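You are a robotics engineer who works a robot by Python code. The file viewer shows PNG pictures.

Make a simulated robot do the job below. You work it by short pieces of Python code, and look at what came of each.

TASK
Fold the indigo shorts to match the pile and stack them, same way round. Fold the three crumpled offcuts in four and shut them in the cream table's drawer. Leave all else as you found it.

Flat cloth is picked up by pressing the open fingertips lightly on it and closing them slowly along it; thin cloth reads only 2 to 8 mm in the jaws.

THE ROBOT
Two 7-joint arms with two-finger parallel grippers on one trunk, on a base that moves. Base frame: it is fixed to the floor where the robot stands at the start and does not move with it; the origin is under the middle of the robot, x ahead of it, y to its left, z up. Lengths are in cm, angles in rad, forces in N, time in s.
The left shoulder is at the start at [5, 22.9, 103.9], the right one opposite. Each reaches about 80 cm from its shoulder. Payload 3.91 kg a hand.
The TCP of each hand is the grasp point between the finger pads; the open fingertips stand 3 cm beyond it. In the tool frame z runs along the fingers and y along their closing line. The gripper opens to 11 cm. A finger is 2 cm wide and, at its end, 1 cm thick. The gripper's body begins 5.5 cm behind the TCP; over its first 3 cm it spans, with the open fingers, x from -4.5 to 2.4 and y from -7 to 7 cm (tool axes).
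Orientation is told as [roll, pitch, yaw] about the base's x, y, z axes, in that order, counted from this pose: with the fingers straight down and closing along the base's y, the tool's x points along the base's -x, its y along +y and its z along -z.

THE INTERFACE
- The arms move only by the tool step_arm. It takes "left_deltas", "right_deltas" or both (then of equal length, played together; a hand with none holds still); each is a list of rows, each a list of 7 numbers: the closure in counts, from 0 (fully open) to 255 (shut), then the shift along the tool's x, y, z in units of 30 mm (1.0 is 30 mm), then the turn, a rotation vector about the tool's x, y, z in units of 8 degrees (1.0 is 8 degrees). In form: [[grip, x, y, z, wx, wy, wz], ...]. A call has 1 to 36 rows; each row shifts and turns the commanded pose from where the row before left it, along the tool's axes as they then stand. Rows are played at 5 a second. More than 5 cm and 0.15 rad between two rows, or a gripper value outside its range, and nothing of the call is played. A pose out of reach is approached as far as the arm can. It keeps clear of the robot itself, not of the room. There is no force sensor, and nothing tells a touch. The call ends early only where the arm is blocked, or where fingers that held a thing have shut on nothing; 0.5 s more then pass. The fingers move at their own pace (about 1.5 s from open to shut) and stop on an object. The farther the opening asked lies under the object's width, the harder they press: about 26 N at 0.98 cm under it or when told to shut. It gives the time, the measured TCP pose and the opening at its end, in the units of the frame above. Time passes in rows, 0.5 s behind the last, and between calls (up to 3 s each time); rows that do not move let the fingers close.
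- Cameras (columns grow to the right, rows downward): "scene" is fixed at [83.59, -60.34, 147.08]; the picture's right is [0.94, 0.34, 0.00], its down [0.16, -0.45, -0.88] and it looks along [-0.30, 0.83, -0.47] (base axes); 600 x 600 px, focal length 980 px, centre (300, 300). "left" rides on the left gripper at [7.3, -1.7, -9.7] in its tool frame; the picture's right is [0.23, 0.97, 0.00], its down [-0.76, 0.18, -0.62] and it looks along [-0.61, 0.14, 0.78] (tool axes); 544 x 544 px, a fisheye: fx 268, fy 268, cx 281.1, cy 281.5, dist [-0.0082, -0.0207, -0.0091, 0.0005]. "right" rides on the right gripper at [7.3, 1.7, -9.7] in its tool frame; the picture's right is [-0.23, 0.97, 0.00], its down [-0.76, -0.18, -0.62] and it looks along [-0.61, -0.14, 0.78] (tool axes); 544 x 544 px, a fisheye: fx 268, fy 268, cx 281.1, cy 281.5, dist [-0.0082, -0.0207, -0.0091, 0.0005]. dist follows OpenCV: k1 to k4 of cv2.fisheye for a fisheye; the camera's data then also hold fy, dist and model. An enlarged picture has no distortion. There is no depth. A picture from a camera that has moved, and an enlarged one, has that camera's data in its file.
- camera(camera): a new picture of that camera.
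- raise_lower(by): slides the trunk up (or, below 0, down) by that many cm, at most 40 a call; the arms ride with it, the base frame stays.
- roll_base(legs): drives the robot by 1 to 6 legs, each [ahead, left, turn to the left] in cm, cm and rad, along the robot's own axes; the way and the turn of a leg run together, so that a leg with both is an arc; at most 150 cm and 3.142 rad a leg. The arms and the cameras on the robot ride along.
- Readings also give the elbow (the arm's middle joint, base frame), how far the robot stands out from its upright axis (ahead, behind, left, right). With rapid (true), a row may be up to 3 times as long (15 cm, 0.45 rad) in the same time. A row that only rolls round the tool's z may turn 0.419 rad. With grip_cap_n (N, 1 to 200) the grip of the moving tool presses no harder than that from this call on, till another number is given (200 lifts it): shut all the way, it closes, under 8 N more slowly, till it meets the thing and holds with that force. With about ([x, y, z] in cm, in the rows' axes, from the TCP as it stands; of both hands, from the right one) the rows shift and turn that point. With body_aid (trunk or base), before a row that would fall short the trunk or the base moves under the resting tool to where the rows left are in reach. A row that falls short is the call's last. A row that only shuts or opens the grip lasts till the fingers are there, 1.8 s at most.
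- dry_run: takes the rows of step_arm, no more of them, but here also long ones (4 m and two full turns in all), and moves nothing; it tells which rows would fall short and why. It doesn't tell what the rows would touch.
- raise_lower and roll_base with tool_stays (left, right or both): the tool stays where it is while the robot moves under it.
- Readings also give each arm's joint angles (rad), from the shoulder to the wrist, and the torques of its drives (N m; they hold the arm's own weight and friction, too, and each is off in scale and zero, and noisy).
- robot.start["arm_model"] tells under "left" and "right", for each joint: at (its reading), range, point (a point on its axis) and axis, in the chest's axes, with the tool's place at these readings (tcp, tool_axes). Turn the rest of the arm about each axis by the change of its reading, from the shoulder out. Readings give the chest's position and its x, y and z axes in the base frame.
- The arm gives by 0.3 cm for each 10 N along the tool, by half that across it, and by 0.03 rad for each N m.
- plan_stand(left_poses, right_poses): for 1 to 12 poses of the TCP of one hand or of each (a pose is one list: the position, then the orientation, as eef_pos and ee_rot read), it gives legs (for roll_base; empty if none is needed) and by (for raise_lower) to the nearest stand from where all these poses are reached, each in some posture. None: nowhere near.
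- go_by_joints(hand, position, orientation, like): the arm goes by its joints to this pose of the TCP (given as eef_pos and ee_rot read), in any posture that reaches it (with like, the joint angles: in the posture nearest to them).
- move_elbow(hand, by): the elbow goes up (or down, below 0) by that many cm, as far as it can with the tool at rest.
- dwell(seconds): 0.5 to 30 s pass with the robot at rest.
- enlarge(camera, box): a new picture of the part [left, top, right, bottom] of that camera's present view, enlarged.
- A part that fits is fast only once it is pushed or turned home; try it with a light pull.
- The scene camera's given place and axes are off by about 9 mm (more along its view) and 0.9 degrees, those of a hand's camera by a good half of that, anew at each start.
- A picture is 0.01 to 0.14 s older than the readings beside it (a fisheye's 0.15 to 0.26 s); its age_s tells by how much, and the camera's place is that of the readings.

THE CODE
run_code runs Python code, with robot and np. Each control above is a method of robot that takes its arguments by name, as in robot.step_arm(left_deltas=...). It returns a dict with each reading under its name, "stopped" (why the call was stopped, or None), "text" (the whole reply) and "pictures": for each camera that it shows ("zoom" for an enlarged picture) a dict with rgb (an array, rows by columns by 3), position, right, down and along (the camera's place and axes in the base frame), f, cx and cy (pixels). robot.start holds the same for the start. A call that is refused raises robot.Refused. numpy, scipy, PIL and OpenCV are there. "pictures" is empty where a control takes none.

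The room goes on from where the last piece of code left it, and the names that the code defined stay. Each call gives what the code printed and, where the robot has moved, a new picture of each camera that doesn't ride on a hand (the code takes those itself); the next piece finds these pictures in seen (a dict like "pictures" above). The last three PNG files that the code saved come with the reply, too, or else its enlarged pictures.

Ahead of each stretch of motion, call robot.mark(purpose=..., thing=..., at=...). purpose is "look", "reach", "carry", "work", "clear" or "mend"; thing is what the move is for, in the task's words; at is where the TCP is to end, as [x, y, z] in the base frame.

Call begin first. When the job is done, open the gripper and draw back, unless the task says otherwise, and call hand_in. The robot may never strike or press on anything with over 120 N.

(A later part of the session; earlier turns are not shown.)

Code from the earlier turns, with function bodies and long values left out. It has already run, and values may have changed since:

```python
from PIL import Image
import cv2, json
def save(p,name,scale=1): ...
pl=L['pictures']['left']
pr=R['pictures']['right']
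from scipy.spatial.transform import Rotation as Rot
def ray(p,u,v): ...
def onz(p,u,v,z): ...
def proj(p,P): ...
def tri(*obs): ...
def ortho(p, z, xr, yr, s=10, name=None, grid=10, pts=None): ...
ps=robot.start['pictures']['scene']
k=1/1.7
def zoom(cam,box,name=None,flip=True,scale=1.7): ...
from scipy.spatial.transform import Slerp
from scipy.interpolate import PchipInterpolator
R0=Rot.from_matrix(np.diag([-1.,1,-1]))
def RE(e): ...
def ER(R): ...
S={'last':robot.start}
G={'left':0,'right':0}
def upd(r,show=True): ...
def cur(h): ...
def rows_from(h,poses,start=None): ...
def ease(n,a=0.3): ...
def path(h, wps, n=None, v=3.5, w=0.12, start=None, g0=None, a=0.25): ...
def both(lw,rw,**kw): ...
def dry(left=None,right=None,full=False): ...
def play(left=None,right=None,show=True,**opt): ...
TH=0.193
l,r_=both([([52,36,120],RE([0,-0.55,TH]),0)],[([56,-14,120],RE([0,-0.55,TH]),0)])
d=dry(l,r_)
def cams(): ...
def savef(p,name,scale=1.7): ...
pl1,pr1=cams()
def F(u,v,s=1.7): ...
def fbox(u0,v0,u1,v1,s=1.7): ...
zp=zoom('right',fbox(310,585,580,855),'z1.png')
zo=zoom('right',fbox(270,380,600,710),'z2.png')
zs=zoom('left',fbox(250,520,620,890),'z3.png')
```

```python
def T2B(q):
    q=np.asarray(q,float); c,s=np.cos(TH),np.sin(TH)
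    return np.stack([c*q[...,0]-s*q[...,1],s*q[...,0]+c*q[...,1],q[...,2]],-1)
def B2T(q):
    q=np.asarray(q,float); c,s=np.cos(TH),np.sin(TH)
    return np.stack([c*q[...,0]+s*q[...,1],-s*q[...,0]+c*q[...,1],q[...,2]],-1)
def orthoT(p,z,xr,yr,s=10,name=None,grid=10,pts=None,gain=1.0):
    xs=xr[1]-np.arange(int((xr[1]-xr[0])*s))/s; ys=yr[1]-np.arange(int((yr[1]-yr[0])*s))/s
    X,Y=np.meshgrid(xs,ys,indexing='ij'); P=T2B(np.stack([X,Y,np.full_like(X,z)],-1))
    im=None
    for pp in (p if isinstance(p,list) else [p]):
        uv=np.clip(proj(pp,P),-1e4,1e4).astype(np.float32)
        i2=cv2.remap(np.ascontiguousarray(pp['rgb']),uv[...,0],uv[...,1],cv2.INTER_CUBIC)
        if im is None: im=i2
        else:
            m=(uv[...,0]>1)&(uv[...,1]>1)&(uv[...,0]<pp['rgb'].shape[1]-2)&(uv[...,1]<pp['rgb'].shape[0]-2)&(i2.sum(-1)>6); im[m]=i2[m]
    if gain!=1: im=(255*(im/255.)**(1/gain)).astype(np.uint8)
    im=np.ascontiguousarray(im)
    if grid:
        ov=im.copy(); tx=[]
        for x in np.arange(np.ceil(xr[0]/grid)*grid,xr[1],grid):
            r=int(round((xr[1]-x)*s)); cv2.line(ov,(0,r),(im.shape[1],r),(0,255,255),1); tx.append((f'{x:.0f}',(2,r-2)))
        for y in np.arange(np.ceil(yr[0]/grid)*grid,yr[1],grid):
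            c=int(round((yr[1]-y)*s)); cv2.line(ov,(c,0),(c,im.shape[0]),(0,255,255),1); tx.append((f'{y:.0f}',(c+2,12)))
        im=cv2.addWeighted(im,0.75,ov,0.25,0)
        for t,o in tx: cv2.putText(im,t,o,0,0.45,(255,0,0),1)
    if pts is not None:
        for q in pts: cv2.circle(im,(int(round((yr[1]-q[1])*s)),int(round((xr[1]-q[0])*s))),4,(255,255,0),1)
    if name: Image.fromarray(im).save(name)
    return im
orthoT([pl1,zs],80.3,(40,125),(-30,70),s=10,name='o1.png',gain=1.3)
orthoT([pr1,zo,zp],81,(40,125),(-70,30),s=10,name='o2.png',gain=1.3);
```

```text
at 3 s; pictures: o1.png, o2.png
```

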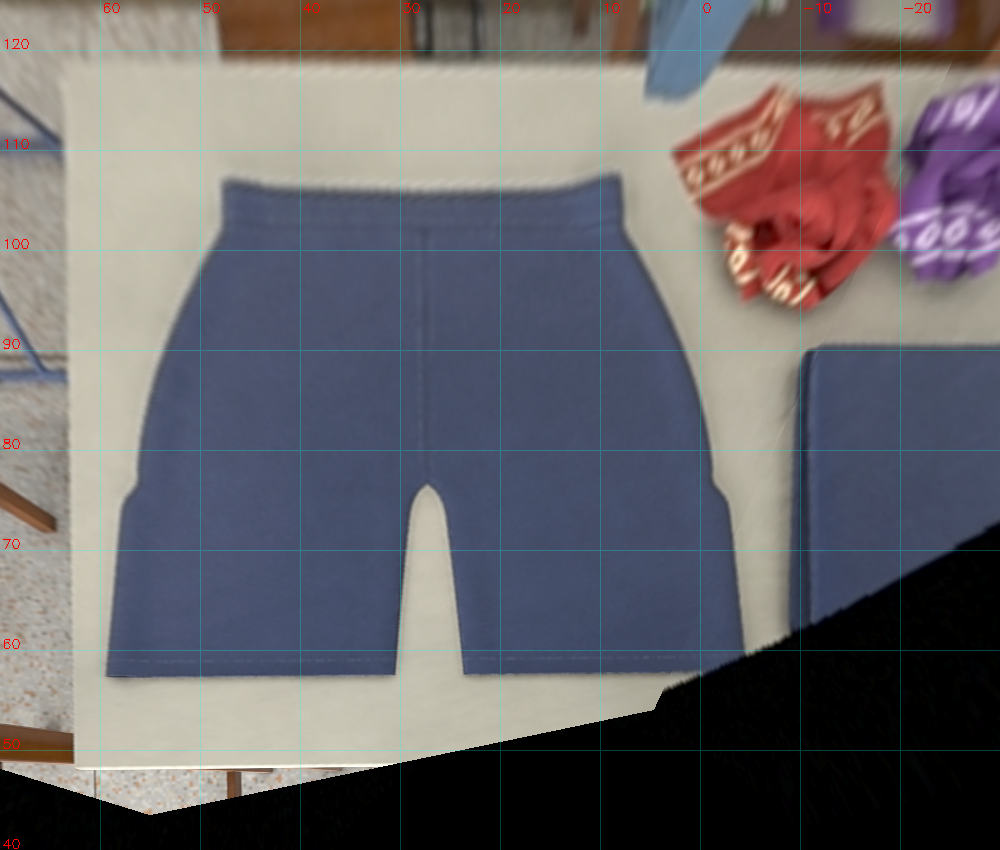

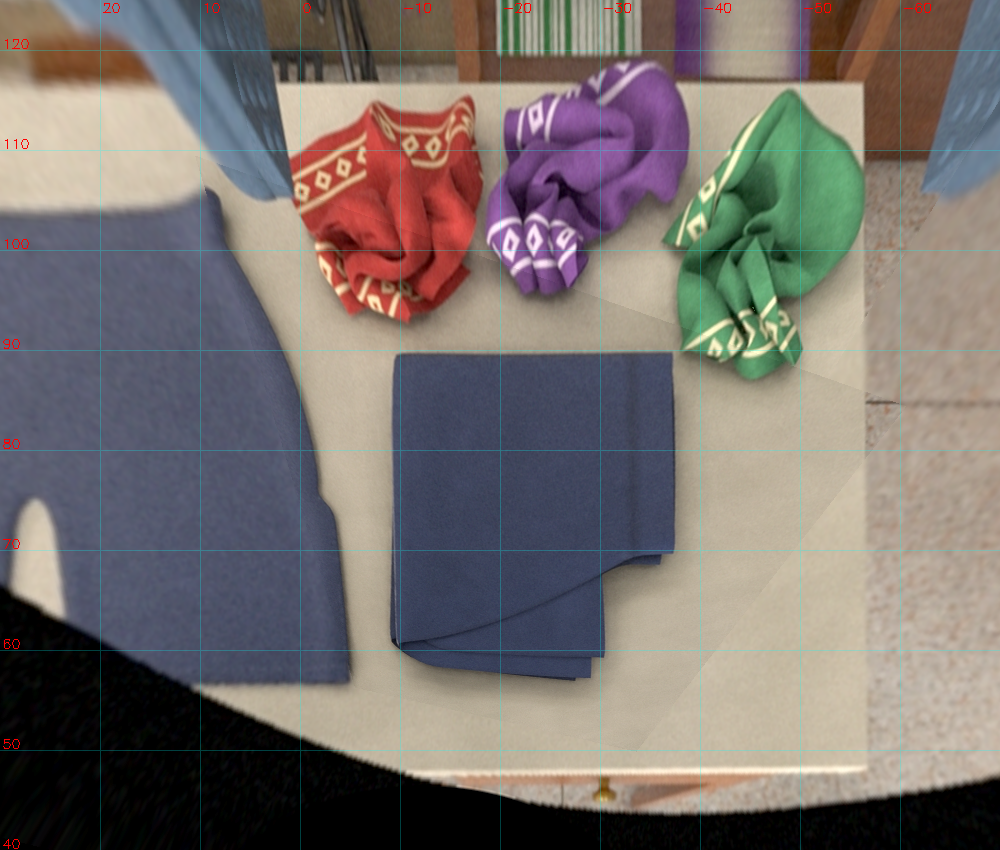

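```python
def zoomat(cam,p,Pt,half,name=None,gain=1.0,scale=1.7):
    uv=proj(p,T2B(Pt)); H=p['rgb'].shape[0]
    b=[max(0,uv[0]-half),max(0,uv[1]-half),min(H,uv[0]+half),min(H,uv[1]+half)]
    z=robot.enlarge(camera=cam,box=[int(x) for x in b])['pictures']['zoom']
    if name:
        a=z['rgb'] if cam=='scene' else z['rgb'][::-1,::-1]
        a=(255*(a/255.)**(1/gain)).astype(np.uint8)
        im=Image.fromarray(np.ascontiguousarray(a)); im.resize((int(im.width*scale),int(im.height*scale)),Image.LANCZOS).save(name)
    return z
z1=zoomat('right',pr1,[64,-31,81],40,'z1.png',1.8)
z2=zoomat('right',pr1,[62,-13,81],35,'z2.png',1.8)
z3=zoomat('left',pl1,[78,-10,81],45,'z3.png',1.8)
```

```text
at 3 s; pictures: z1.png, z2.png, z3.png
```

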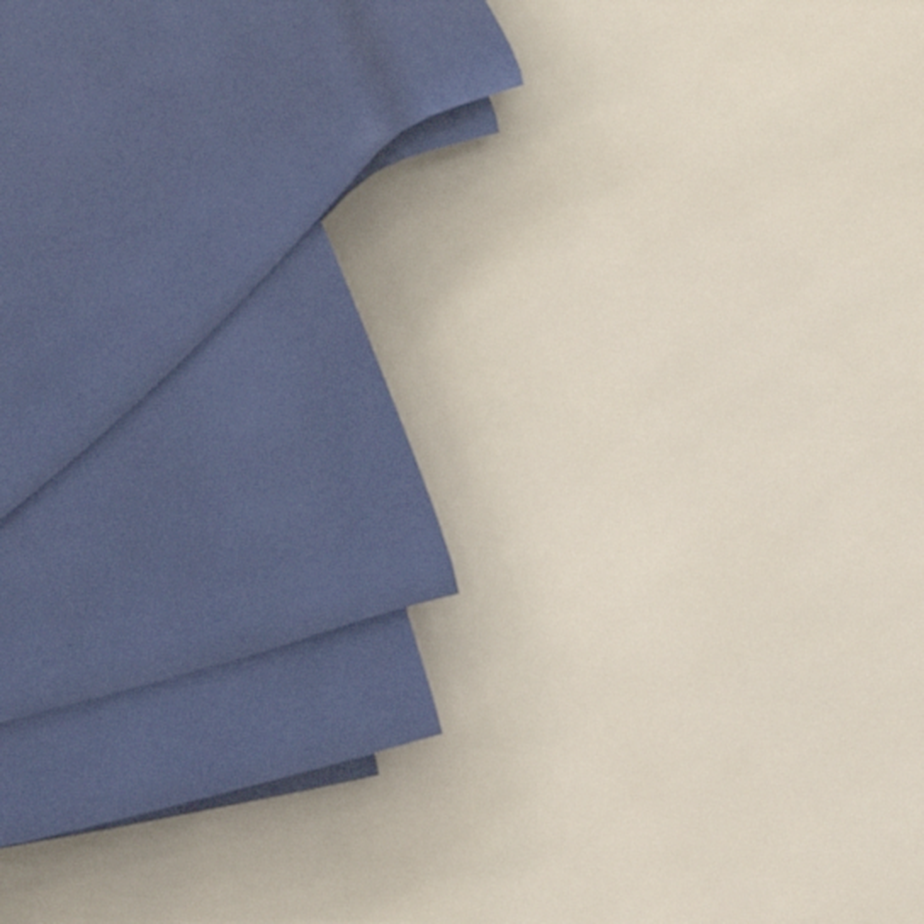

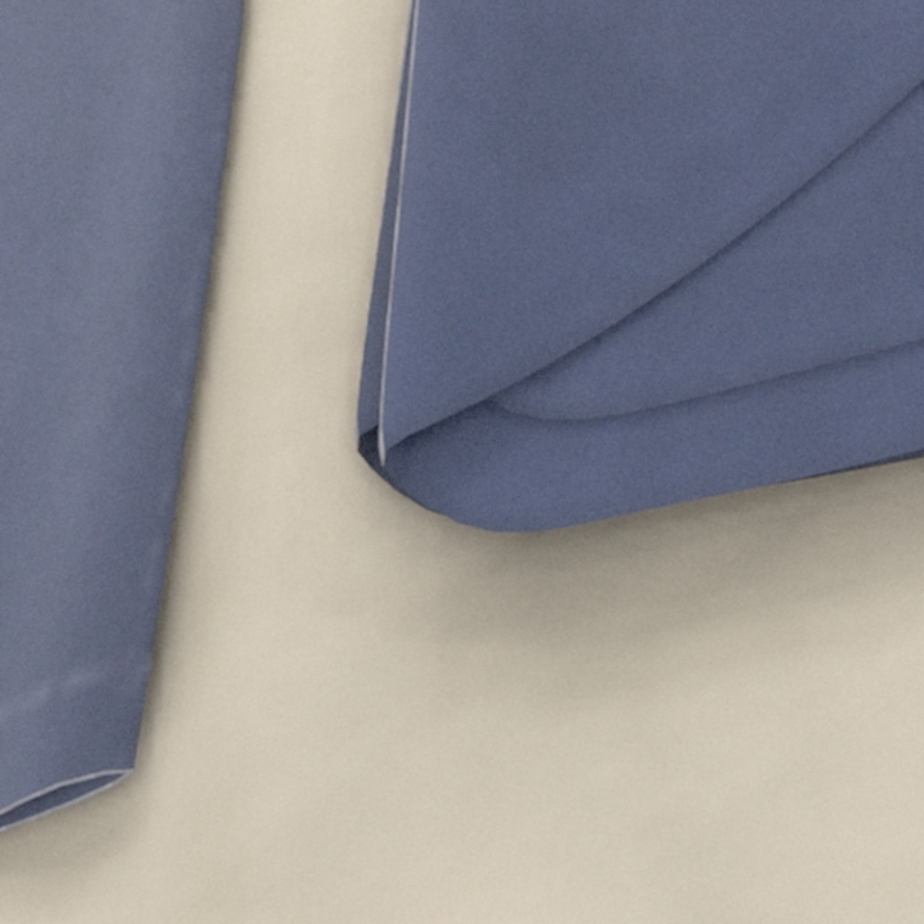

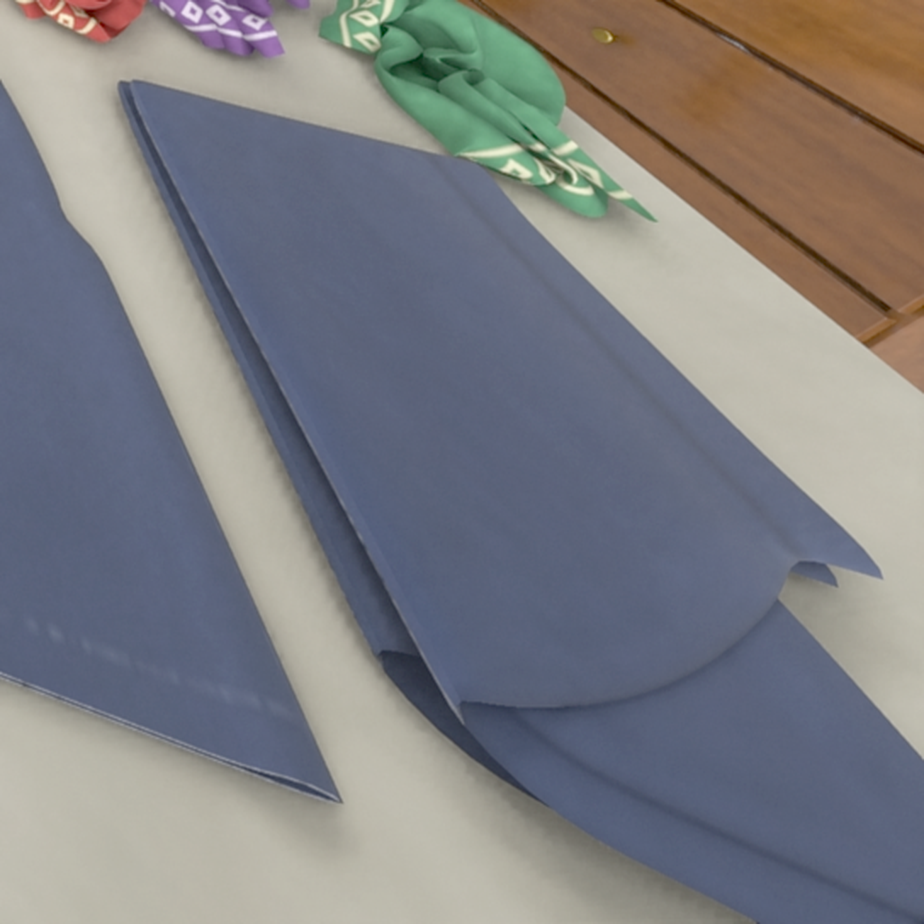

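```python
print(S['last']['text'])
print('left leg tip',tri((pl,325*k,92*k),(pr,515*k,122*k)))
print('right leg tip',tri((pl,198*k,108*k),(pr,300*k,183*k)))
def virt(p,look,f=400,size=800,up=(0,0,1)):
    o=np.array(p['position']); a=np.array(look,float)-o; a/=np.linalg.norm(a)
    rt=np.cross(a,up); rt/=np.linalg.norm(rt); dn=np.cross(a,rt)
    xx,yy=np.meshgrid(np.arange(size)-size/2,np.arange(size)-size/2)
    D=a*f+xx[...,None]*rt+yy[...,None]*dn
    uv=np.clip(proj(p,o+D),-1e4,1e4).astype(np.float32)
    im=cv2.remap(np.ascontiguousarray(p['rgb']),uv[...,0],uv[...,1],cv2.INTER_CUBIC)
    return dict(rgb=im,position=o,right=rt,down=dn,along=a,f=f,cx=size/2,cy=size/2)
va=virt(pr,[25,0,20],f=600,up=(1,0,0)); vb=virt(pl,[25,10,20],f=600,up=(1,0,0))
Image.fromarray(np.hstack([vb['rgb'],va['rgb']])).save('v.png')
```

```text
time: 3.2
left_eef_pos: [52.09, 35.98, 119.99]
left_ee_rot: [0.001, -0.55, 0.192]
left_grip_width: 10.99
left_joint angles: [2.576, 0.822, -2.054, 1.321, 1.81, -1.566, 0.581]
left_joint torques: [14.07, -5.27, 4.46, -3.33, -0.26, 0.16, 0.08]
left_elbow: [17.79, 44.39, 122.29]
right_eef_pos: [56.06, -14.0, 120.01]
right_ee_rot: [0.0, -0.546, 0.195]
right_grip_width: 10.99
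right_joint angles: [2.1, 0.431, -1.325, 1.178, 1.545, -1.723, 0.581]
right_joint torques: [17.25, 1.62, 4.49, -0.4, -0.31, 0.43, 0.12]
right_elbow: [29.79, -34.09, 118.93]
left joints allow a turn about the tool's z of: [3.491, -2.443]
right joints allow a turn about the tool's z of: [2.443, -3.491]
trunk travel left (down, up): [-25.9, 24.4]
robot x, y, heading: [-0.38, -0.02, -0.001]
stands out: [60.0, 30.0, 51.0, 41.0]
chest position: [0.02, 0.0, 103.9]
chest axes: [[1.0, 0.0, -0.0001], [0.0, 1.0, -0.0002], [0.0001, 0.0002, 1.0]]
left leg tip (array([20.36, 15.32, 37.81]), [0.43, 0.43])
right leg tip (array([ 17.43, -26.31,  13.63]), [0.05, 0.05])
at 3 s; pictures: v.png
```

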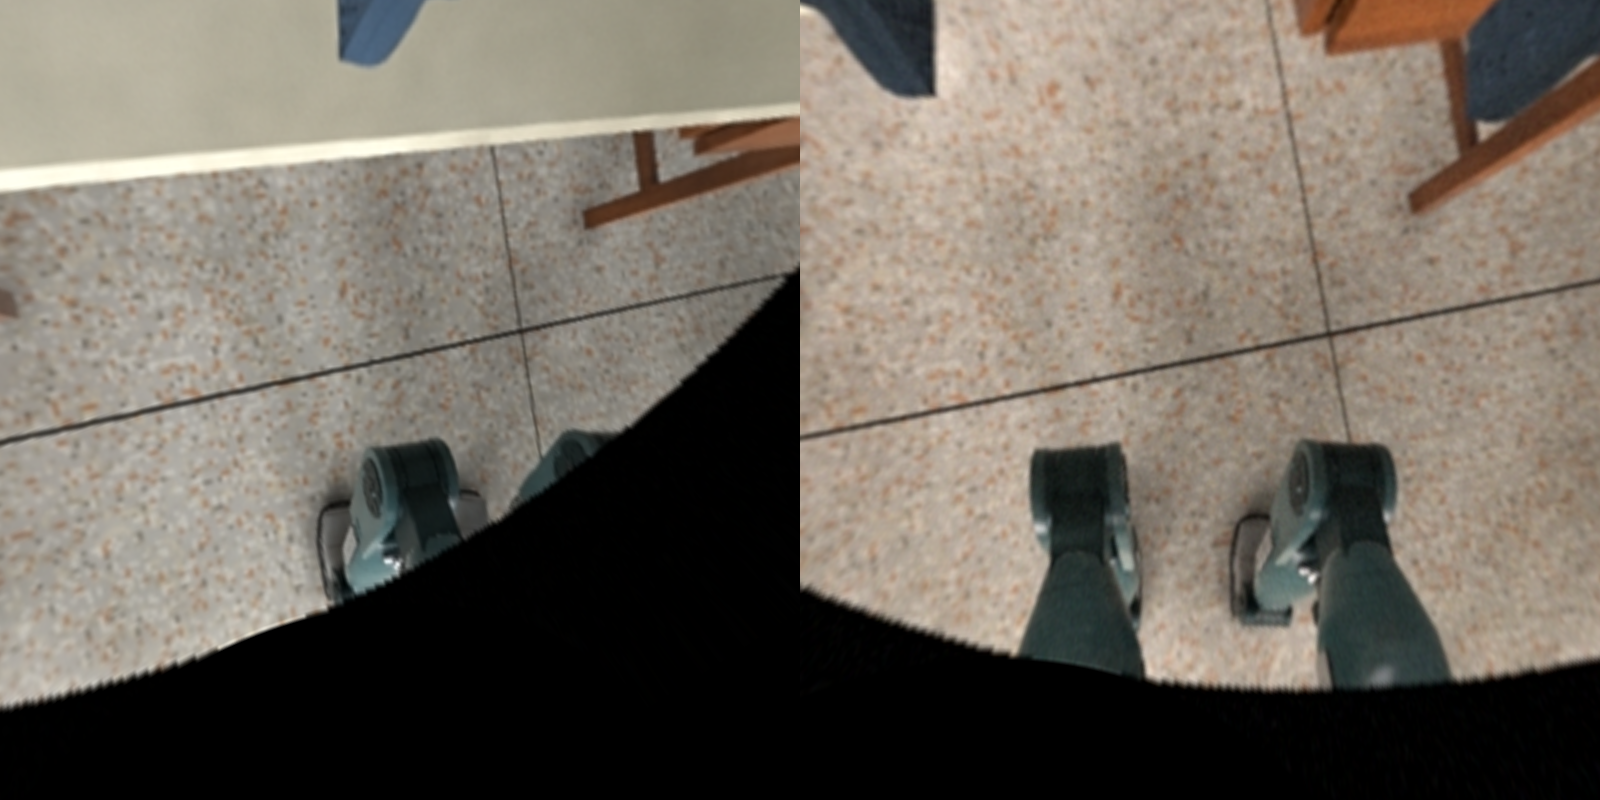

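```python
import time
def RT(roll=0,pitch=0,yaw=0): return Rot.from_euler('z',TH)*RE([roll,pitch,yaw])   # table axes
def tip2tcp(tipT,R): return T2B(tipT)-3*R.apply([0,0,1])
def PT(u,v,z,roll=0,pitch=0,yaw=0,g=None):
    R=RT(roll,pitch,yaw); return (tip2tcp([u,v,z],R),R,g)
def stanceB(st):
    b=T2B([st[0],st[1],0]); return b,TH+st[2]
def chestnow():
    r=S['last']; c=np.array(r['chest position']); ax=np.array(r['chest axes']); return c,np.arctan2(ax[0][1],ax[0][0])
def virtpose(P,st,cz=None):
    b,h=stanceB(st); c,hh=chestnow(); b=np.array([b[0],b[1],cz if cz else c[2]])
    Rz=Rot.from_euler('z',hh-h); return (c+Rz.apply(P[0]-b),Rz*P[1],P[2] if P[2] is not None else 0)
def vdry(st,L=None,R=None,cz=None,n=900):
    kw={}
    if L: kw['left_deltas']=rows_from('left',[virtpose(p,st,cz) for p in L])
    if R: kw['right_deltas']=rows_from('right',[virtpose(p,st,cz) for p in R])
    try: t=robot.dry_run(**kw)['text']
    except robot.Refused as e: t='REFUSED '+str(e)
    return t[:n]
ZT=80.0
Ls=[PT(60.5,56,90,0,-0.2),PT(60.5,56,ZT,0,-0.2),PT(60.5,42,94,0.1,-0.2),PT(60.5,27,104,0.1,-0.2),PT(60.5,12,94,0.2,-0.2),PT(60.5,-1,ZT+1,0.3,-0.2)]
Rs=[PT(103,45,90,0,-0.6),PT(103,45,ZT,0,-0.6),PT(103,36,89,0.1,-0.6),PT(103,27,95,0.2,-0.6),PT(103,18,89,0.3,-0.6),PT(103,11,ZT+1,0.35,-0.6)]
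for st in [(26,25,0.6),(26,22,0.8),(26,15,0.8),(26,10,0.6),(26,0,0.6)]:
    t0=time.time(); print(st,vdry(st,Ls,Rs),time.time()-t0)
```

```text
(26, 25, 0.6) left hand would fall short: row 5, 6 (row 5: the arm would meet the robot's body; short by 14.9 cm and 0.07 rad; no clear posture reaches the last pose from here; it does with the base -31.8 cm ahead and -31.8 to the left; with body_aid the robot looks for a place from which the rows are in reach) 0.9065568447113037
(26, 22, 0.8) left hand would fall short: row 5, 6 (row 5: the arm would meet the robot's body; short by 18.2 cm and 0.087 rad; no clear posture reaches the last pose from here; it does with the base -31.8 cm ahead and -31.8 to the left; with body_aid the robot looks for a place from which the rows are in reach) 0.847405195236206
(26, 15, 0.8) left hand would fall short: row 5, 6 (row 5: the arm would meet the robot's body; short by 11.1 cm and 0.07 rad; no clear posture reaches the last pose from here; it does with the base -21.2 cm ahead and -21.2 to the left; with body_aid the robot looks for a place from which the rows are in reach)
right hand would fall short: row 1, 2 (row 1: the arm is stretched; short by 0.8 cm and 0.017 rad; another posture of the arm reaches the last pose; with body_aid the robot looks for a place from which the rows are in reach) 1.6254541873931885
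(26, 10, 0.6) left hand would fall short: row 6 (row 6: the arm would meet the robot's body; short by 17.3 cm and 0.087 rad; no clear posture reaches the last pose from here; it does with the base -14.1 cm ahead and -14.1 to the left; with body_aid the robot looks for a place from which the rows are in reach)
right hand would fall short: row 1, 2, 3 (row 1: the arm is stretched; short by 12.9 cm and 0.262 rad; another posture of the arm reaches the last pose; with body_aid the robot looks for a place from which the rows are in reach) 1.5165350437164307
(26, 0, 0.6) left hand would fall short: row 6 (row 6: joint 2 at its end (1 is at the shoulder); short by 5.1 cm and 0.017 rad; no clear posture reaches the last pose from here; it does with the base -7.1 cm ahead and -7.1 to the left; it does with the tool turned by [-0.209, 0.14, -0.052] rad about the base axes; with body_aid the robot looks for a place from which the rows are in reach)
right hand would fall short: row 1, 2, 3, 4 (row 1: joint 4 at its end (1 is at the shoulder); short by 22.0 cm and 0.401 rad; another posture of the arm reaches the last pose; with body_aid the robot looks for a place from which the rows are in reach) 1.973196029663086
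at 3 s; pictures: scene
```

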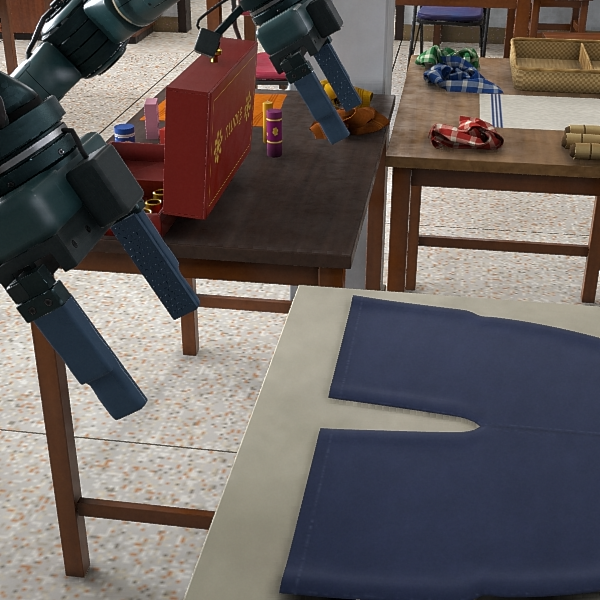

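```python
import re
def short(t): 
    return ' | '.join(re.sub(r'; (no clear|another|it does|with body).*','',x) for x in t.split('\n'))
def scan(sts,L,R,cz=None):
    for st in sts: print(st,short(vdry(st,L,R,cz,n=3000)))
Le=[PT(60.5,30,100,0,0),PT(60.5,20,100,0.1,0),PT(60.5,12,94,0.1,0),PT(60.5,5,87,0.2,0),PT(60.5,-1,ZT+1,0.2,0)]
Re=[PT(103,29,95,0.2,-0.6),PT(103,23,93,0.2,-0.6),PT(103,18,89,0.3,-0.6),PT(103,14,85,0.3,-0.6),PT(103,11,ZT+1,0.35,-0.6)]
scan([(cu,cv,ph) for cu,ph in((29,0.3),(27,0.6),(26,0.9),(26,1.2)) for cv in(-2,-8,-14)],Le,Re)
```

```text
(29, -2, 0.3) right hand would fall short: row 1, 2, 3 (row 1: the arm is stretched; short by 13.6 cm and 0.157 rad
(29, -8, 0.3) right hand would fall short: row 1, 2, 3, 4 (row 1: the arm is stretched; short by 19.6 cm and 0.192 rad
(29, -14, 0.3) right hand would fall short: row 1, 2, 3, 4, 5 (row 1: the arm is stretched; short by 25.3 cm and 0.227 rad
(27, -2, 0.6) left hand would fall short: row 5 (row 5: joint 2 at its end (1 is at the shoulder); short by 1.6 cm and 0.0 rad | right hand would fall short: row 1, 2 (row 1: the arm is stretched; short by 4.7 cm and 0.105 rad
(27, -8, 0.6) right hand would fall short: row 1, 2, 3 (row 1: the arm is stretched; short by 10.9 cm and 0.227 rad
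(27, -14, 0.6) right hand would fall short: row 1, 2, 3, 4 (row 1: the arm is stretched; short by 16.8 cm and 0.314 rad
(26, -2, 0.9) left hand would fall short: row 4, 5 (row 4: joint 2 at its end (1 is at the shoulder); short by 6.9 cm and 0.07 rad
(26, -8, 0.9) left hand would fall short: row 4, 5 (row 4: joint 2 at its end (1 is at the shoulder); short by 0.8 cm and 0.0 rad | right hand would fall short: row 1 (row 1: the arm is stretched; short by 1.3 cm and 0.035 rad
(26, -14, 0.9) left hand would fall short: row 5 (row 5: joint 2 at its end (1 is at the shoulder); short by 1.1 cm and 0.0 rad | right hand would fall short: row 1, 2 (row 1: the arm is stretched; short by 8.3 cm and 0.209 rad
(26, -2, 1.2) left hand would fall short: row 1, 2, 3, 4, 5 (row 1: joint 2 at its end (1 is at the shoulder); short by 2.6 cm and 0.07 rad
(26, -8, 1.2) left hand would fall short: row 1, 2, 3, 4, 5 (row 1: joint 2 at its end (1 is at the shoulder); short by 3.5 cm and 0.087 rad
(26, -14, 1.2) left hand would fall short: row 1, 2, 3, 4, 5 (row 1: joint 2 at its end (1 is at the shoulder); short by 6.0 cm and 0.157 rad
at 3 s; pictures: scene
```

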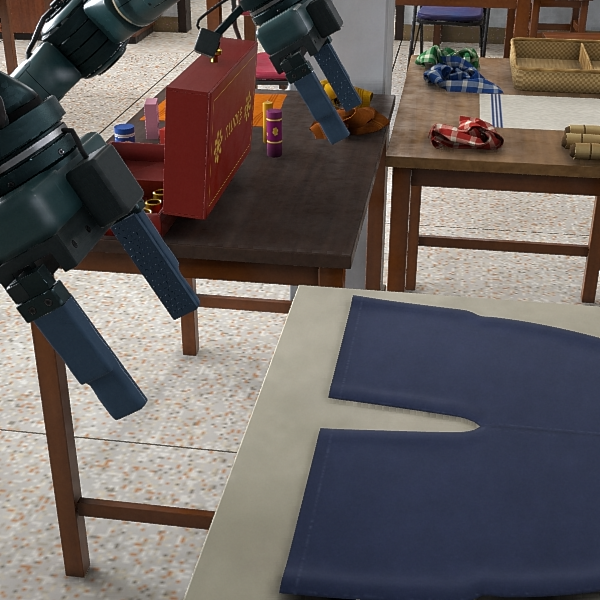

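```python
L1=[PT(60.5,56.4,98,0,-0.15),PT(60.5,56.4,ZT,0,-0.15),PT(60.5,54,ZT,0,-0.15),PT(60.5,39,98,0.1,-0.15)]
R1=[PT(103,45,98,0,-0.6),PT(103,45,ZT,0,-0.6),PT(103,42.6,ZT,0,-0.6),PT(103,39,90,0.1,-0.6)]
L2=[PT(60.5,16,98,0.1,-0.15),PT(60.5,8,89,0.2,-0.15),PT(60.5,1.3,ZT+1,0.3,-0.15)]
R2=[PT(103,16,90,0.1,-0.6),PT(103,14,85,0.2,-0.6),PT(103,12.8,ZT+1,0.3,-0.6)]
for cu,ph,cv in((28,0.55,21),(27,0.6,21),(26,0.65,21),(26,0.7,19),(25,0.7,21),(24,0.7,23)):
    scan([(cu,cv,ph)],L1,R1); scan([(cu,cv-25,ph)],L2,R2)
for n,uv in dict(darkcorner=(350,257),box=(162,237),lid=(205,219)).items(): print(n,B2T(onz(ps,*uv,78)).round(1))
```

```text
(28, 21, 0.55) right hand would fall short: row 1, 2 (row 1: the arm is stretched; short by 2.9 cm and 0.07 rad
(28, -4, 0.55) every row is in reach
(27, 21, 0.6) right hand would fall short: row 1, 2 (row 1: the arm is stretched; short by 2.3 cm and 0.07 rad
(27, -4, 0.6) every row is in reach
(26, 21, 0.65) right hand would fall short: row 1, 2 (row 1: the arm is stretched; short by 1.7 cm and 0.052 rad
(26, -4, 0.65) every row is in reach
(26, 19, 0.7) right hand would fall short: row 1, 2 (row 1: joint 4 at its end (1 is at the shoulder); short by 1.9 cm and 0.052 rad
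(26, -6, 0.7) every row is in reach
(25, 21, 0.7) right hand would fall short: row 1 (row 1: joint 4 at its end (1 is at the shoulder); short by 1.0 cm and 0.035 rad
(25, -4, 0.7) left hand would fall short: row 3 (row 3: joint 2 at its end (1 is at the shoulder); short by 2.1 cm and 0.017 rad
(24, 23, 0.7) right hand would fall short: row 1 (row 1: the arm is stretched; short by 0.4 cm and 0.017 rad
(24, -2, 0.7) left hand would fall short: row 3 (row 3: joint 2 at its end (1 is at the shoulder); short by 4.9 cm and 0.052 rad
darkcorner [56.5 67.2 78. ]
box [24.3 70.1 78. ]
lid [29.7 78.6 78. ]
at 3 s; pictures: scene
```

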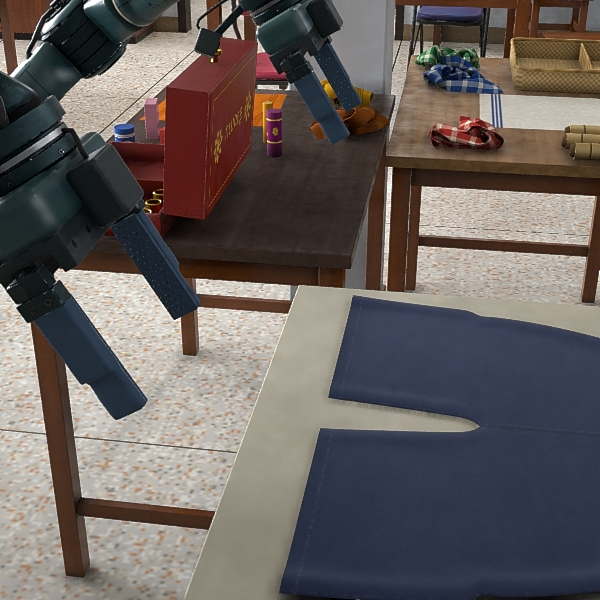

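```python
def gw(w): return float(255*(1-w/11.0))
def stance():
    c,h=chestnow(); t=B2T(c); return np.array([t[0],t[1],h-TH]).round(3)
def leg_to(st,frm=None):
    f=stance() if frm is None else np.array(frm); d=np.array(st[:2])-f[:2]; th=st[2]-f[2]; c,s=np.cos(f[2]),np.sin(f[2])
    d=np.array([c*d[0]+s*d[1],-s*d[0]+c*d[1]])
    if abs(th)>1e-4:
        V=np.array([[np.sin(th),-(1-np.cos(th))],[1-np.cos(th),np.sin(th)]])/th; d=np.linalg.solve(V,d)
    return [float(d[0]),float(d[1]),float(th)]
def tipT(h):
    p,R=cur(h); return B2T(p+3*R.apply([0,0,1]))
def eulT(h):
    p,R=cur(h); return ER(Rot.from_euler('z',-TH)*R)
def stat():
    r=S['last']; print('t',r['time'],'stopped',r['stopped'],'stance',stance(),'cz',r['chest position'][2],'out',r['stands out'])
    for h in('left','right'): print(' ',h,'tip',tipT(h).round(2),'rpy',eulT(h).round(3),'w',r[h+'_grip_width'],'elb',B2T(r[h+'_elbow']).round(0),'q',np.round(r[h+'_joint angles'],2))
def upd(r,show=True):
    S['last']=r
    if show: stat()
    return r
def roll(st,**kw):
    r=robot.roll_base(legs=[leg_to(st)],**kw); upd(r)
    if r['stopped']: print(r['text'][:400])
    return r
ST1=(26,23,0.68)
L1=[PT(62,56.5,96,0,-0.15),PT(62,56.5,ZT,0,-0.15),PT(62,54.7,ZT,0,-0.15),PT(62,40,98,0.1,-0.15)]
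R1=[PT(100.5,46,96,0,-0.6),PT(100.5,46,ZT,0,-0.6),PT(100.5,44.3,ZT,0,-0.6),PT(100.5,40,90,0.1,-0.6)]
L2=[PT(62,15,98,0.1,-0.15),PT(62,8,89,0.2,-0.15),PT(62,0.7,ZT+1,0.35,-0.15)]
R2=[PT(100.5,15,90,0.1,-0.6),PT(100.5,13,85,0.2,-0.6),PT(100.5,11,ZT+1,0.35,-0.6)]
scan([ST1,(26,21,0.65)],L1,R1); scan([(26,-2,0.68),(26,-4,0.65)],L2,R2)
pa=virtpose(PT(62,56.5,96,0,-0.15,gw(3.6)),ST1); pb=virtpose(PT(100.5,46,96,0,-0.6,gw(3.6)),ST1)
l,r_=both([pa],[pb]); print(len(l),pa[0],pb[0]); dry(l,r_);
```

```text
(26, 23, 0.68) every row is in reach
(26, 21, 0.65) every row is in reach
(26, -2, 0.68) left hand would fall short: row 3 (row 3: joint 2 at its end (1 is at the shoulder); short by 5.1 cm and 0.07 rad
(26, -4, 0.65) left hand would fall short: row 3 (row 3: joint 2 at its end (1 is at the shoulder); short by 2.2 cm and 0.035 rad
15 [48.92289184  2.99121006 98.96631323] [ 71.8284233  -30.55135424  98.47600684]
right hand would fall short: row 12, 13, 14, 15 (row 12: the arm is stretched; short by 2.6 cm and 0.087 rad; no clear posture reaches the last pose from here; it does with the base 10.0 cm ahead and 0.0 to the left and the trunk moved by 15.0; with body_aid the robot looks for a place from which the rows are in reach)
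at 3 s; pictures: scene
```

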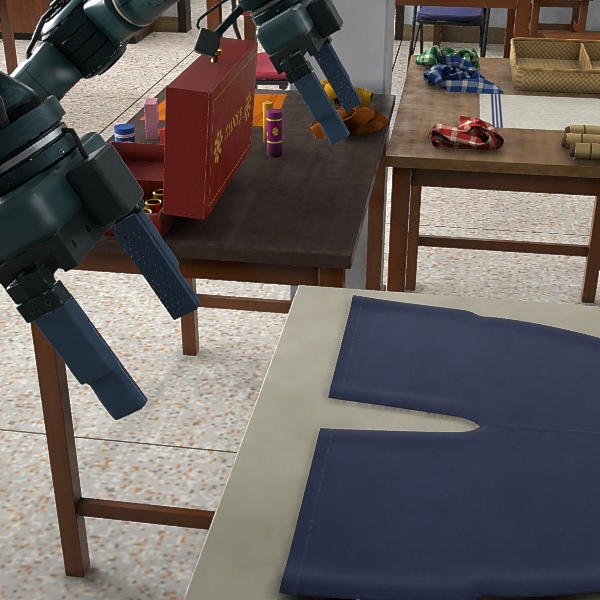

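```python
AM=robot.start['arm_model']
def fk(h,q):
    m=AM[h]; R=Rot.identity(); t=np.zeros(3); pts=[]
    for i in range(7):
        p=np.array(m['point'][i]); a=np.array(m['axis'][i]); a=a/np.linalg.norm(a)
        pts.append(R.apply(p)+t)
        Ri=Rot.from_rotvec(a*(q[i]-m['at'][i])); t=R.apply(p-Ri.apply(p))+t; R=R*Ri
    Rt=Rot.from_matrix(np.array(m['tool_axes']).T)
    return R.apply(m['tcp'])+t,R*Rt,np.array(pts)
q=np.array(S['last']['right_joint angles']); print(fk('right',q)[0],cur('right')[0]-S['last']['chest position'])
for q4 in(0.035,0.15,0.3,0.5,0.7,0.9):
    q2=q.copy();q2[3]=q4; P=fk('right',q2)[2]; print(q4,np.linalg.norm(P[5]-P[1]).round(1))
def wd(h,P,st=None,cz=None):
    if st is not None: P=virtpose(P,st,cz)
    c,hh=chestnow(); sh=c+Rot.from_euler('z',hh).apply([5,22.9 if h=='left' else -22.9,0])
    return round(float(np.linalg.norm(P[0]-19*P[1].apply([0,0,1])-sh)),1)
print([wd('right',p) for p in r_])
print(robot.dry_run(right_deltas=rows_from('right',[pb]))['text'][:200])
print(robot.dry_run(right_deltas=rows_from('right',r_))['text'][:200])
print(robot.dry_run(right_deltas=rows_from('right',path('right',[pb],n=30)))['text'][:200])
print([wd('right',p,ST1) for p in R1])
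```

```text
[ 56.01757344 -13.99954715  16.10283759] [ 56.04 -14.    16.11]
0.035 61.1
0.15 61.1
0.3 60.9
0.5 60.1
0.7 58.7
0.9 56.7
[52.9, 52.8, 52.8, 53.0, 53.5, 54.2, 55.2, 56.4, 57.9, 59.5, 61.3, 63.2, 64.7, 65.8, 66.4]
right hand would fall short: row 1 (row 1: the arm is stretched; short by 6.6 cm and 0.209 rad; no clear posture reaches the last pose from here; it does with the base 10.0 cm ahead and 0.0 to the lef
right hand would fall short: row 12, 13, 14, 15 (row 12: the arm is stretched; short by 2.6 cm and 0.087 rad; no clear posture reaches the last pose from here; it does with the base 10.0 cm ahead and 
right hand would fall short: row 23, 24, 25, 26, 27, 28, 29 (row 23: joint 4 at its end (1 is at the shoulder); short by 1.5 cm and 0.052 rad; no clear posture reaches the last pose from here; it does
[58.7, 58.0, 57.0, 53.0]
at 3 s; pictures: scene
```

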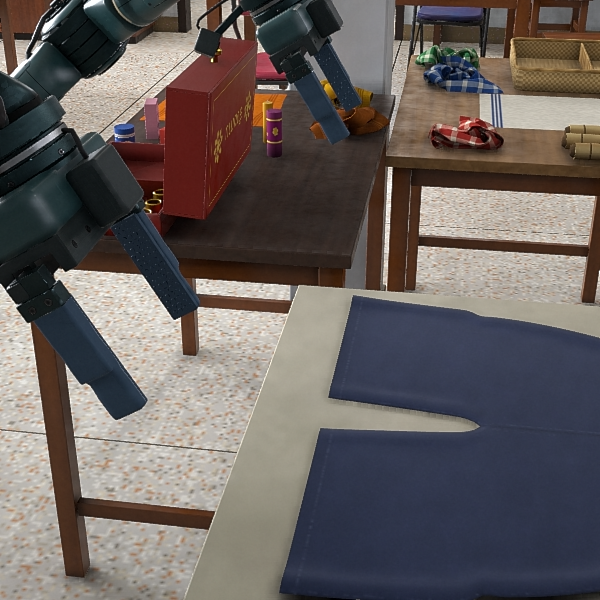

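```python
def PT(u,v,z,roll=0,pitch=0,yaw=0,*,g=None):
    R=RT(roll,pitch,yaw); return (tip2tcp([u,v,z],R),R,g)
for pL in(-0.15,-0.35):
  L1=[PT(62,56.5,96,0,pL),PT(62,56.5,ZT,0,pL),PT(62,54.7,ZT,0,pL),PT(62,41,98,0.1,pL)]
  L2=[PT(62,14,98,0.1,pL),PT(62,7,89,0.2,pL),PT(62,0.7,ZT+1,0.3,pL)]
  for st in[(26.5,23,0.62),(27,24,0.58)]:
    print(pL,[wd('right',p,st) for p in R1]); scan([st],L1,R1); scan([(st[0],st[1]-27,st[2])],L2,R2)
```

```text
-0.15 [59.7, 59.1, 58.0, 53.9]
(26.5, 23, 0.62) every row is in reach
(26.5, -4, 0.62) every row is in reach
-0.15 [59.6, 59.0, 57.9, 53.9]
(27, 24, 0.58) every row is in reach
(27, -3, 0.58) every row is in reach
-0.35 [59.7, 59.1, 58.0, 53.9]
(26.5, 23, 0.62) every row is in reach
(26.5, -4, 0.62) every row is in reach
-0.35 [59.6, 59.0, 57.9, 53.9]
(27, 24, 0.58) every row is in reach
(27, -3, 0.58) every row is in reach
at 3 s; pictures: scene
```

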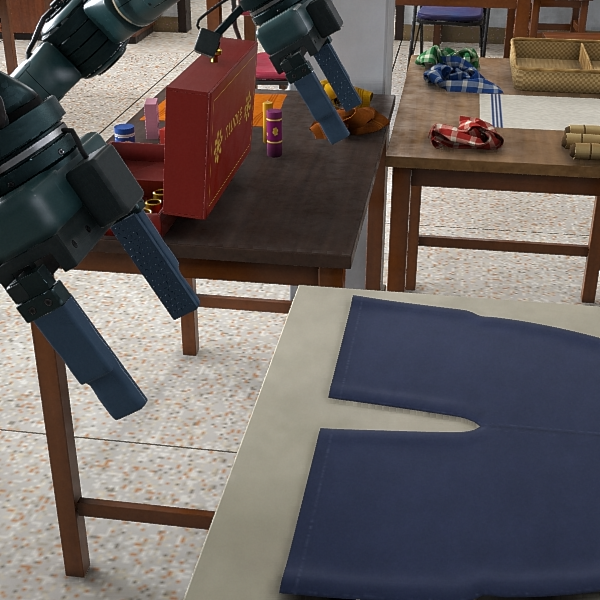

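```python
ST1=(27,25,0.6)
pa=virtpose(PT(62,56.5,94,0,-0.15,g=gw(3.6)),ST1); pb=virtpose(PT(100,46,94,0,-0.62,g=gw(3.6)),ST1)
l,r_=both([pa],[pb]); d=dry(l,r_)
if d.get('every row is in reach') is not None or 'every row' in d['text']:
    robot.mark(purpose='reach',thing='the indigo shorts, left side seam',at=list(T2B([62,56.5,83])))
    play(l,r_)
    roll((20,23,0.6))
    pl2,pr2=cams(); savef(pl2,'l.png'); savef(pr2,'r.png')
```

```text
every row is in reach
t 6.8 stopped None stance [ 0.008 -0.012 -0.193] cz 103.86 out [74.0, 30.0, 41.0, 36.0]
  left tip [46.95 -2.88 94.02] rpy [-0.002 -0.152 -0.791] w 3.51 elb [ 35.  28. 120.] q [ 2.17  0.43 -1.96  1.7   2.02 -1.27  0.54]
  right tip [ 66.25 -37.29  93.94] rpy [ 0.011 -0.619 -0.804] w 3.48 elb [ 28. -36. 108.] q [ 1.73  0.3  -1.61  0.83  1.12 -1.4   1.16]
t 9.4 stopped None stance [19.804 23.284  0.61 ] cz 103.87 out [74.0, 30.0, 41.0, 36.0]
  left tip [54.46 55.15 94.09] rpy [-0.002 -0.154  0.013] w 3.51 elb [ 24.  68. 120.] q [ 2.17  0.43 -1.96  1.7   2.02 -1.28  0.54]
  right tip [92.68 45.05 93.97] rpy [ 0.01  -0.621 -0.001] w 3.48 elb [ 66.  19. 108.] q [ 1.73  0.3  -1.61  0.83  1.12 -1.41  1.16]
at 9 s; pictures: scene, l.png, r.png
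```

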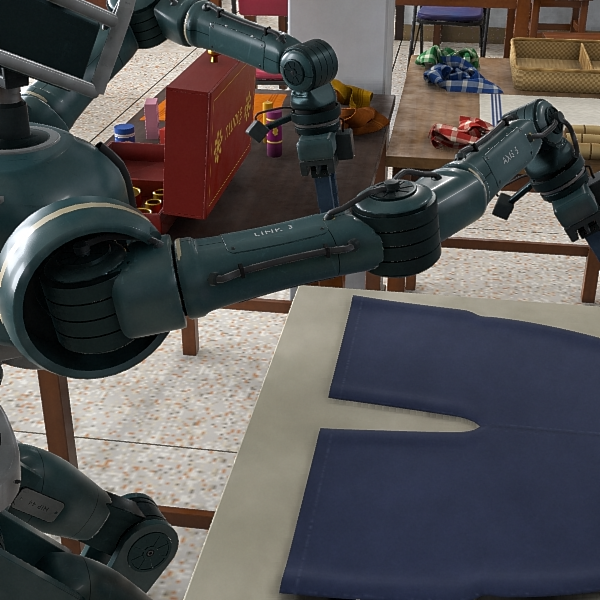

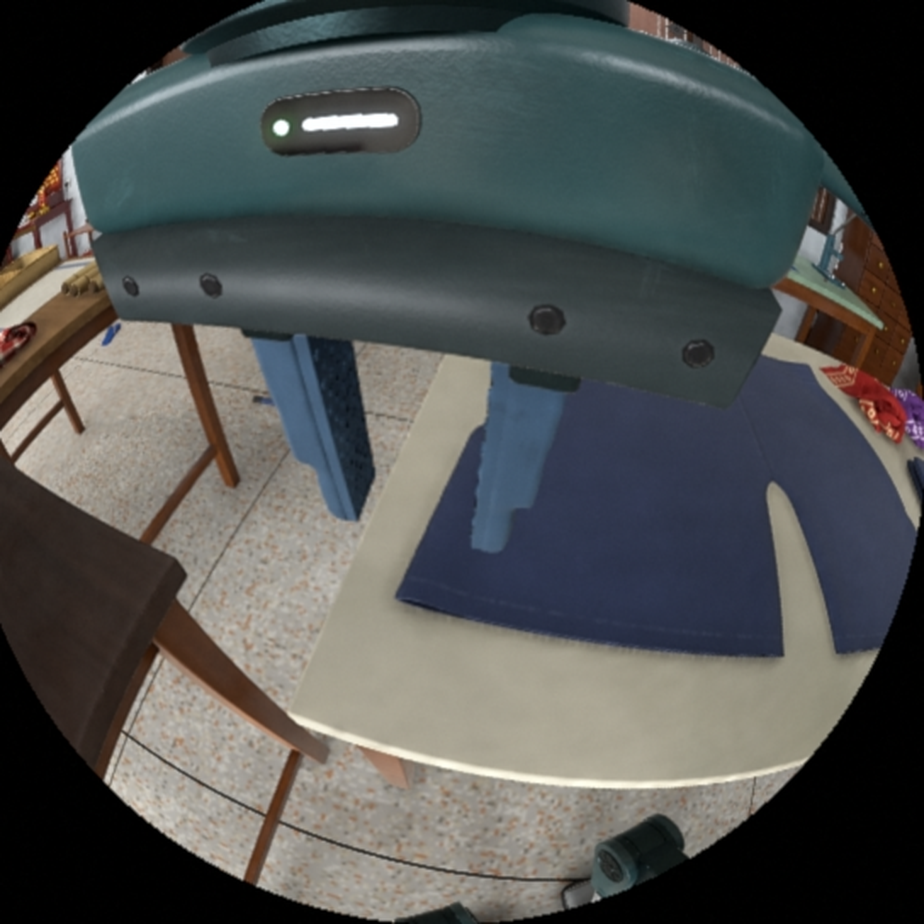

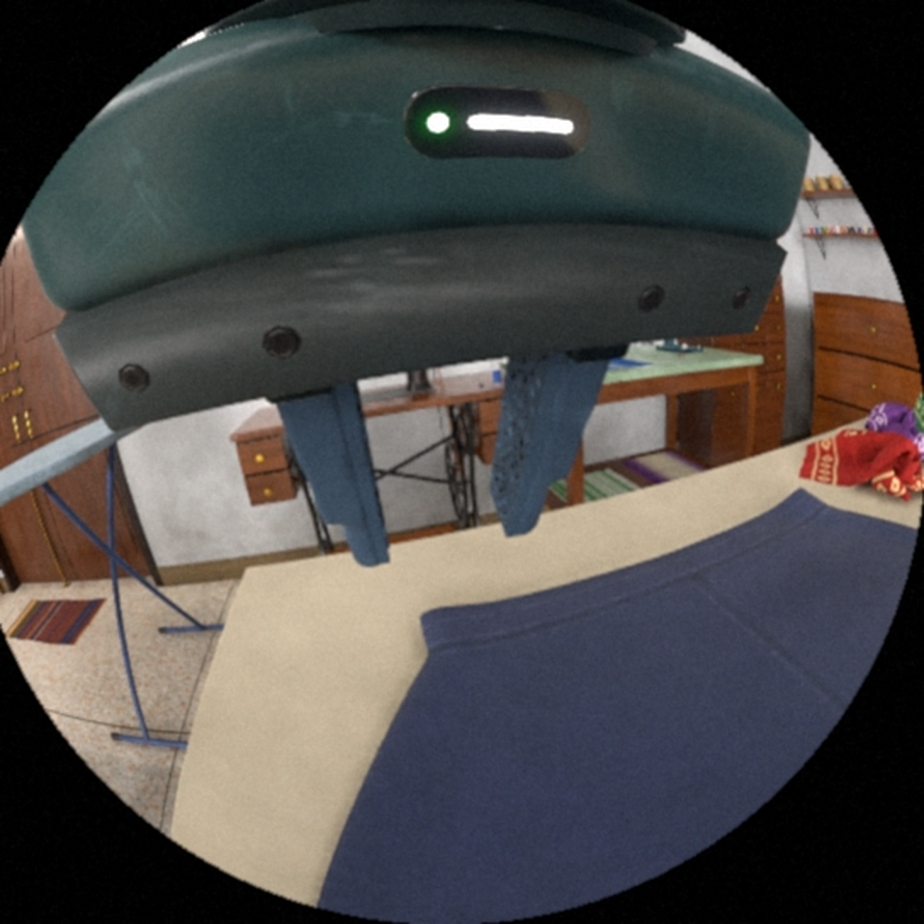

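```python
def triT(*o):
    X,e=tri(*o); return B2T(X).round(2),e
print('table near-left',triT((pl2,*F(287,712)),(pl,805*k,346*k)))
print('table far-left',triT((pr2,*F(245,568)),(pl1,*F(294,498))))
print('hem outer L',triT((pl2,*F(395,597)),(pl1,*F(104,726)),(pl,746*k,435*k)))
print('hem inner L',triT((pl2,*F(783,657)),(pl1,*F(337,851)),(pl,418*k,415*k),(pr,870*k,427*k)))
print('hem inner R',triT((pl2,*F(834,654)),(pl1,*F(412,871)),(pl,333*k,414*k),(pr,817*k,450*k)))
print('waist L',triT((pr2,*F(421,614)),(pl1,*F(347,548)),(pr1,*F(77,601))))
print('waist R',triT((pr2,*F(801,489)),(pl1,*F(579,594)),(pr1,*F(229,586))))
print('crotch',triT((pl2,*F(773,481)),(pl1,*F(418,722)),(pr1,*F(97,711))))
a=orthoT(pl2,80.2,(45,85),(20,70),s=20,grid=5,gain=1.4)
b=orthoT(pr2,80.2,(80,120),(20,70),s=20,grid=5,gain=1.4)
Image.fromarray(np.vstack([b,a])).save('o1.png')
z=zoomat('left',pl2,[60,57,80.5],45,'z1.png',1.5)
```

```text
table near-left (array([48.27, 61.79, 81.43]), [0.06, 0.06])
table far-left (array([113.66,  60.94,  82.67]), [0.53, 0.53])
hem outer L (array([57.28, 58.43, 81.46]), [0.18, 0.12, 0.12])
hem inner L (array([57.5 , 30.63, 80.31]), [0.3, 0.33, 0.17, 0.25])
hem inner R (array([57.76, 23.62, 79.83]), [0.33, 0.17, 0.16, 0.13])
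waist L (array([104.38,  46.41,  81.43]), [0.19, 0.4, 0.21])
waist R (array([104.92,   8.37,  81.44]), [0.3, 0.29, 0.06])
crotch (array([76.  , 27.35, 80.29]), [0.24, 0.44, 0.23])
at 9 s; pictures: o1.png, z1.png
```

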